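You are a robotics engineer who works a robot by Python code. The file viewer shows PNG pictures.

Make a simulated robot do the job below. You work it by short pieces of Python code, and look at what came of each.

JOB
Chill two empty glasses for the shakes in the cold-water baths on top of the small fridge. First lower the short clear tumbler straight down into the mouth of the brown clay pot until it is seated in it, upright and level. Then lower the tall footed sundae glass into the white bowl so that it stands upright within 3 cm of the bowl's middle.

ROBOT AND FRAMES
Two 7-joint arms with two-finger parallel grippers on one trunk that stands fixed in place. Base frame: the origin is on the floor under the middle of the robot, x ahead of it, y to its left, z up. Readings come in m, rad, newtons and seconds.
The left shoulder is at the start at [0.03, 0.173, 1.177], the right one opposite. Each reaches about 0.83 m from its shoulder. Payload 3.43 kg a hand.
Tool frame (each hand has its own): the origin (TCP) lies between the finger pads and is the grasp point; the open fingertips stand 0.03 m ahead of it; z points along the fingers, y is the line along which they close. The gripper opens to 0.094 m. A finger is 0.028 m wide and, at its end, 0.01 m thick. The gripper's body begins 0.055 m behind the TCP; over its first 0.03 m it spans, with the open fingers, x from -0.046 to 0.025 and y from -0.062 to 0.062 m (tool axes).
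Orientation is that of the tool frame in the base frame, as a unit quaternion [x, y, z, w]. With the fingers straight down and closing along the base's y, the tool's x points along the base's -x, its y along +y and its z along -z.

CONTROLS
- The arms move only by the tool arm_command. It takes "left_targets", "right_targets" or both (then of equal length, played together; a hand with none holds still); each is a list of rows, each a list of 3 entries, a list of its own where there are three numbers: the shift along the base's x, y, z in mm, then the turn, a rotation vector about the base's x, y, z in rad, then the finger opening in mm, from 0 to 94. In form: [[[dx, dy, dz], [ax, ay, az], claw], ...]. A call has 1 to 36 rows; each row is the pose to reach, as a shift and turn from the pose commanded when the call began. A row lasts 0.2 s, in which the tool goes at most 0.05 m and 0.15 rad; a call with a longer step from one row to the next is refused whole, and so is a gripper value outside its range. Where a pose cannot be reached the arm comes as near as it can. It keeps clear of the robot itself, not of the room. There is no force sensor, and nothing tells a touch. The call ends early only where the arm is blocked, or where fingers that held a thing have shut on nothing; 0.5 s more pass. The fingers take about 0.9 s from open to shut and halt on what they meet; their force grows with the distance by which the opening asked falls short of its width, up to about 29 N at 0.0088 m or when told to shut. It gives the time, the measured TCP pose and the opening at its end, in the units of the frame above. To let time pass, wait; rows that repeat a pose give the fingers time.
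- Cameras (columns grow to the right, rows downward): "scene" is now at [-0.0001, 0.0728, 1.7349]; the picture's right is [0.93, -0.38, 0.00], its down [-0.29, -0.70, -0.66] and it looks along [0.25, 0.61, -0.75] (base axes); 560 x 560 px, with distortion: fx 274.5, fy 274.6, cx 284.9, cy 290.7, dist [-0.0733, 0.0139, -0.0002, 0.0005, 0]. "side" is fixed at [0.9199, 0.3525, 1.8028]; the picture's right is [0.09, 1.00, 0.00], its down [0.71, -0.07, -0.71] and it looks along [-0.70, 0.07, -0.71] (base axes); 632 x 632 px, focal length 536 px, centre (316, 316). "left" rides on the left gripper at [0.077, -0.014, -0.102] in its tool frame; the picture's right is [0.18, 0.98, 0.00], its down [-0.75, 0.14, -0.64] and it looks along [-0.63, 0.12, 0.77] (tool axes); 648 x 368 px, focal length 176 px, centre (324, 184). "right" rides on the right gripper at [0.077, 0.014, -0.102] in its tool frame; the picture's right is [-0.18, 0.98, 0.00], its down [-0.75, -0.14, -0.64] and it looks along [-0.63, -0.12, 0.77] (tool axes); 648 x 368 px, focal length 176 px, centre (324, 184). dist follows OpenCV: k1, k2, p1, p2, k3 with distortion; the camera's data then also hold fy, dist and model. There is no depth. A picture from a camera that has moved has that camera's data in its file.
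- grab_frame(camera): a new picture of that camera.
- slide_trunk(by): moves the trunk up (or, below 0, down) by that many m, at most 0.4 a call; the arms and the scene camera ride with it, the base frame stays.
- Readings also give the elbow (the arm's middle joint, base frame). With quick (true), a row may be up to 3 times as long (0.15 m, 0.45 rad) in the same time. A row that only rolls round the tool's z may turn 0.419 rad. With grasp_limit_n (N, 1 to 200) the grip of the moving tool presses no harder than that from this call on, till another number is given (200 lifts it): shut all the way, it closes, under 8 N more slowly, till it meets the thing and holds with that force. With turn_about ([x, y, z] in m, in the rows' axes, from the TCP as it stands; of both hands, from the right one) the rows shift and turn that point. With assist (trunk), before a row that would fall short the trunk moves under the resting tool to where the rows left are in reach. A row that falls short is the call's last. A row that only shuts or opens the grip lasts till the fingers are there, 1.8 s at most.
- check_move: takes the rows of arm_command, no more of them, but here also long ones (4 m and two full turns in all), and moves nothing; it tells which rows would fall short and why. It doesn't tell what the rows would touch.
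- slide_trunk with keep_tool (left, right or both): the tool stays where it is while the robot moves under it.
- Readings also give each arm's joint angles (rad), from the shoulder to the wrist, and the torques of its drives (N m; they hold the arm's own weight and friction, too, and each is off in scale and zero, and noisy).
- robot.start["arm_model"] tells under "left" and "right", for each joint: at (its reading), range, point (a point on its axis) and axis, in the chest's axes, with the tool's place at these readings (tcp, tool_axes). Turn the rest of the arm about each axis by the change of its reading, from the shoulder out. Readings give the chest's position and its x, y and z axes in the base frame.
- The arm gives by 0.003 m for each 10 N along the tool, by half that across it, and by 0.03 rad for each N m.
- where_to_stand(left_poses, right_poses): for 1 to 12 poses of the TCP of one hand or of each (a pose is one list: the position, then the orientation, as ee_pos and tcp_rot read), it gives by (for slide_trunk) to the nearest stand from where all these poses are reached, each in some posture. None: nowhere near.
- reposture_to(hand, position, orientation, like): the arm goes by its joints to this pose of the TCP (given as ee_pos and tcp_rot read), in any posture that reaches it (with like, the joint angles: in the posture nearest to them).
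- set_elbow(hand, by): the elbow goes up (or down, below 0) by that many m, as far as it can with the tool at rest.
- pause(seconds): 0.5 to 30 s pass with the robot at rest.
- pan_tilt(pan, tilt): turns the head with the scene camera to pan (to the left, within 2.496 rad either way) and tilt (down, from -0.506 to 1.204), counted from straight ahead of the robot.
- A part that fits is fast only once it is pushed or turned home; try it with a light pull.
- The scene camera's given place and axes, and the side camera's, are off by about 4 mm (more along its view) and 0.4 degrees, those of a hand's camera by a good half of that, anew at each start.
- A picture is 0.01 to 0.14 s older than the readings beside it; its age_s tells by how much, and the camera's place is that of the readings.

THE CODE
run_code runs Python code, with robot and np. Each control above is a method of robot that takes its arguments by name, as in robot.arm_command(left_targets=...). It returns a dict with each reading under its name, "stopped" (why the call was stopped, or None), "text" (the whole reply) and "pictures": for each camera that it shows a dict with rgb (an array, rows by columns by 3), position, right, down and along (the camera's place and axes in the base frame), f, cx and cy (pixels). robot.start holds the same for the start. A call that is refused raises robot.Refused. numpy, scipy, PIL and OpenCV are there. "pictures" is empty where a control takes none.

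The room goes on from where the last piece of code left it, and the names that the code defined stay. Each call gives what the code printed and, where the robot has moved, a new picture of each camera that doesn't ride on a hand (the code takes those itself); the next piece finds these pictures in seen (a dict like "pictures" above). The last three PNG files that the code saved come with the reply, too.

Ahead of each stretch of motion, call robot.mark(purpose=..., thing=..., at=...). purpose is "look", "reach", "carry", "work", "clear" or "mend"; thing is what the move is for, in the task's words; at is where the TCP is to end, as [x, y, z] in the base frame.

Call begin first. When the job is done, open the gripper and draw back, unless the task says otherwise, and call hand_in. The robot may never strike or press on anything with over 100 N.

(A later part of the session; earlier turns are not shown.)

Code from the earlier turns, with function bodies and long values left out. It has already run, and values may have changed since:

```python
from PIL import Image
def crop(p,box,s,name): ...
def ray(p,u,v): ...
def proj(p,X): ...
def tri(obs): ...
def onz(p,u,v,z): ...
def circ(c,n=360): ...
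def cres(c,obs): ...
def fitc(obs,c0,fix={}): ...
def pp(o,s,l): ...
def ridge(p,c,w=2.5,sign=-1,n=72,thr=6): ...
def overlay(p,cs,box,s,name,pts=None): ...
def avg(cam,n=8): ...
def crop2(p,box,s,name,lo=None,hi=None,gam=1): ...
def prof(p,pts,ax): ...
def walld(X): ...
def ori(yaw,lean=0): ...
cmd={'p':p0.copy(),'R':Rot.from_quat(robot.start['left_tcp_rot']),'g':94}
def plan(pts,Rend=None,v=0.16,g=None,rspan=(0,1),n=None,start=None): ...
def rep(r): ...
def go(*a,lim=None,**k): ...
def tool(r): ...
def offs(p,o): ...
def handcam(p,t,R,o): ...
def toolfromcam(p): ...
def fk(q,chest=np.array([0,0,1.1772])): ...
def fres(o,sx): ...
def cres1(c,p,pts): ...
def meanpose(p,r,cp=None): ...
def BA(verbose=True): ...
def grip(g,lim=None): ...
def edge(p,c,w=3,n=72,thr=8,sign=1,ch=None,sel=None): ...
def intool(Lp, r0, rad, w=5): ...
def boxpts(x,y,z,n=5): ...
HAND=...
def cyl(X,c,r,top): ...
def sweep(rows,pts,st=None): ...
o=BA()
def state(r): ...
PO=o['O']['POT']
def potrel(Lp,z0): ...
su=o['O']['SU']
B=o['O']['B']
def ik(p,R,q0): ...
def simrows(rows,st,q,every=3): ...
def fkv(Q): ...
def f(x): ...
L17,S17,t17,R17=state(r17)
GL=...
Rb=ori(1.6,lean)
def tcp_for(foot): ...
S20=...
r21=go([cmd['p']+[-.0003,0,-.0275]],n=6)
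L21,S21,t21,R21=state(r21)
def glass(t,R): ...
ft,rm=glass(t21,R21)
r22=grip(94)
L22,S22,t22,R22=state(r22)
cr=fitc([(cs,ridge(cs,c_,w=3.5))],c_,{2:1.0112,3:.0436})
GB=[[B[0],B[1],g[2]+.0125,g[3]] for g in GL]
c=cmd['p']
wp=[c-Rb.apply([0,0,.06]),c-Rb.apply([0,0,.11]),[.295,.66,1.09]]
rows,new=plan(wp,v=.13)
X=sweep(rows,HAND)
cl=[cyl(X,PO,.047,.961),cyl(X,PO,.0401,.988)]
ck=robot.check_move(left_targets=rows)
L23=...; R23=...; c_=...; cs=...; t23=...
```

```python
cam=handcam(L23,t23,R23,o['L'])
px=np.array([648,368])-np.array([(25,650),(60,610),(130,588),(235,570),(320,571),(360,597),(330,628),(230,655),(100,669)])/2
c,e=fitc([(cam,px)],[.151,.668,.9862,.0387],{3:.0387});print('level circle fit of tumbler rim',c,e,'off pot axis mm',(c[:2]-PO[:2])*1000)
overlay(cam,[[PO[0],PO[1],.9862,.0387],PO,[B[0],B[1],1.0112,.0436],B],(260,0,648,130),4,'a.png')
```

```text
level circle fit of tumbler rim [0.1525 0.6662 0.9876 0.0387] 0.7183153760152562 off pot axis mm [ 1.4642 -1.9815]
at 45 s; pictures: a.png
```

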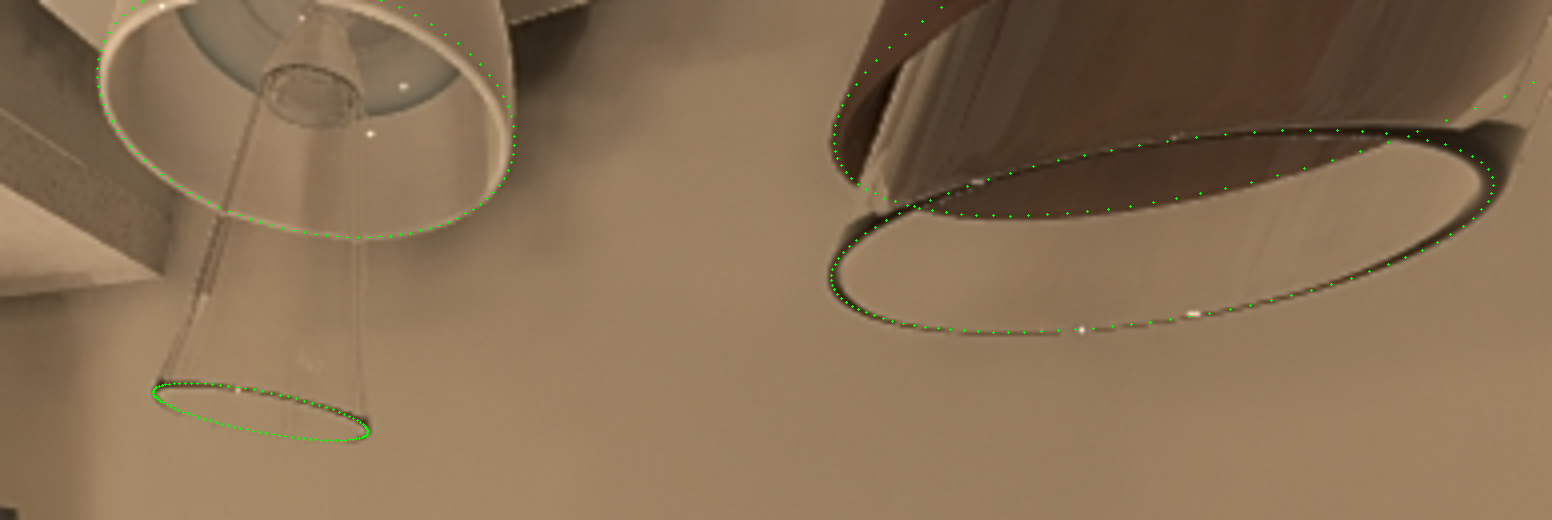

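Request:
hand_in()

```text
Handed in.
```

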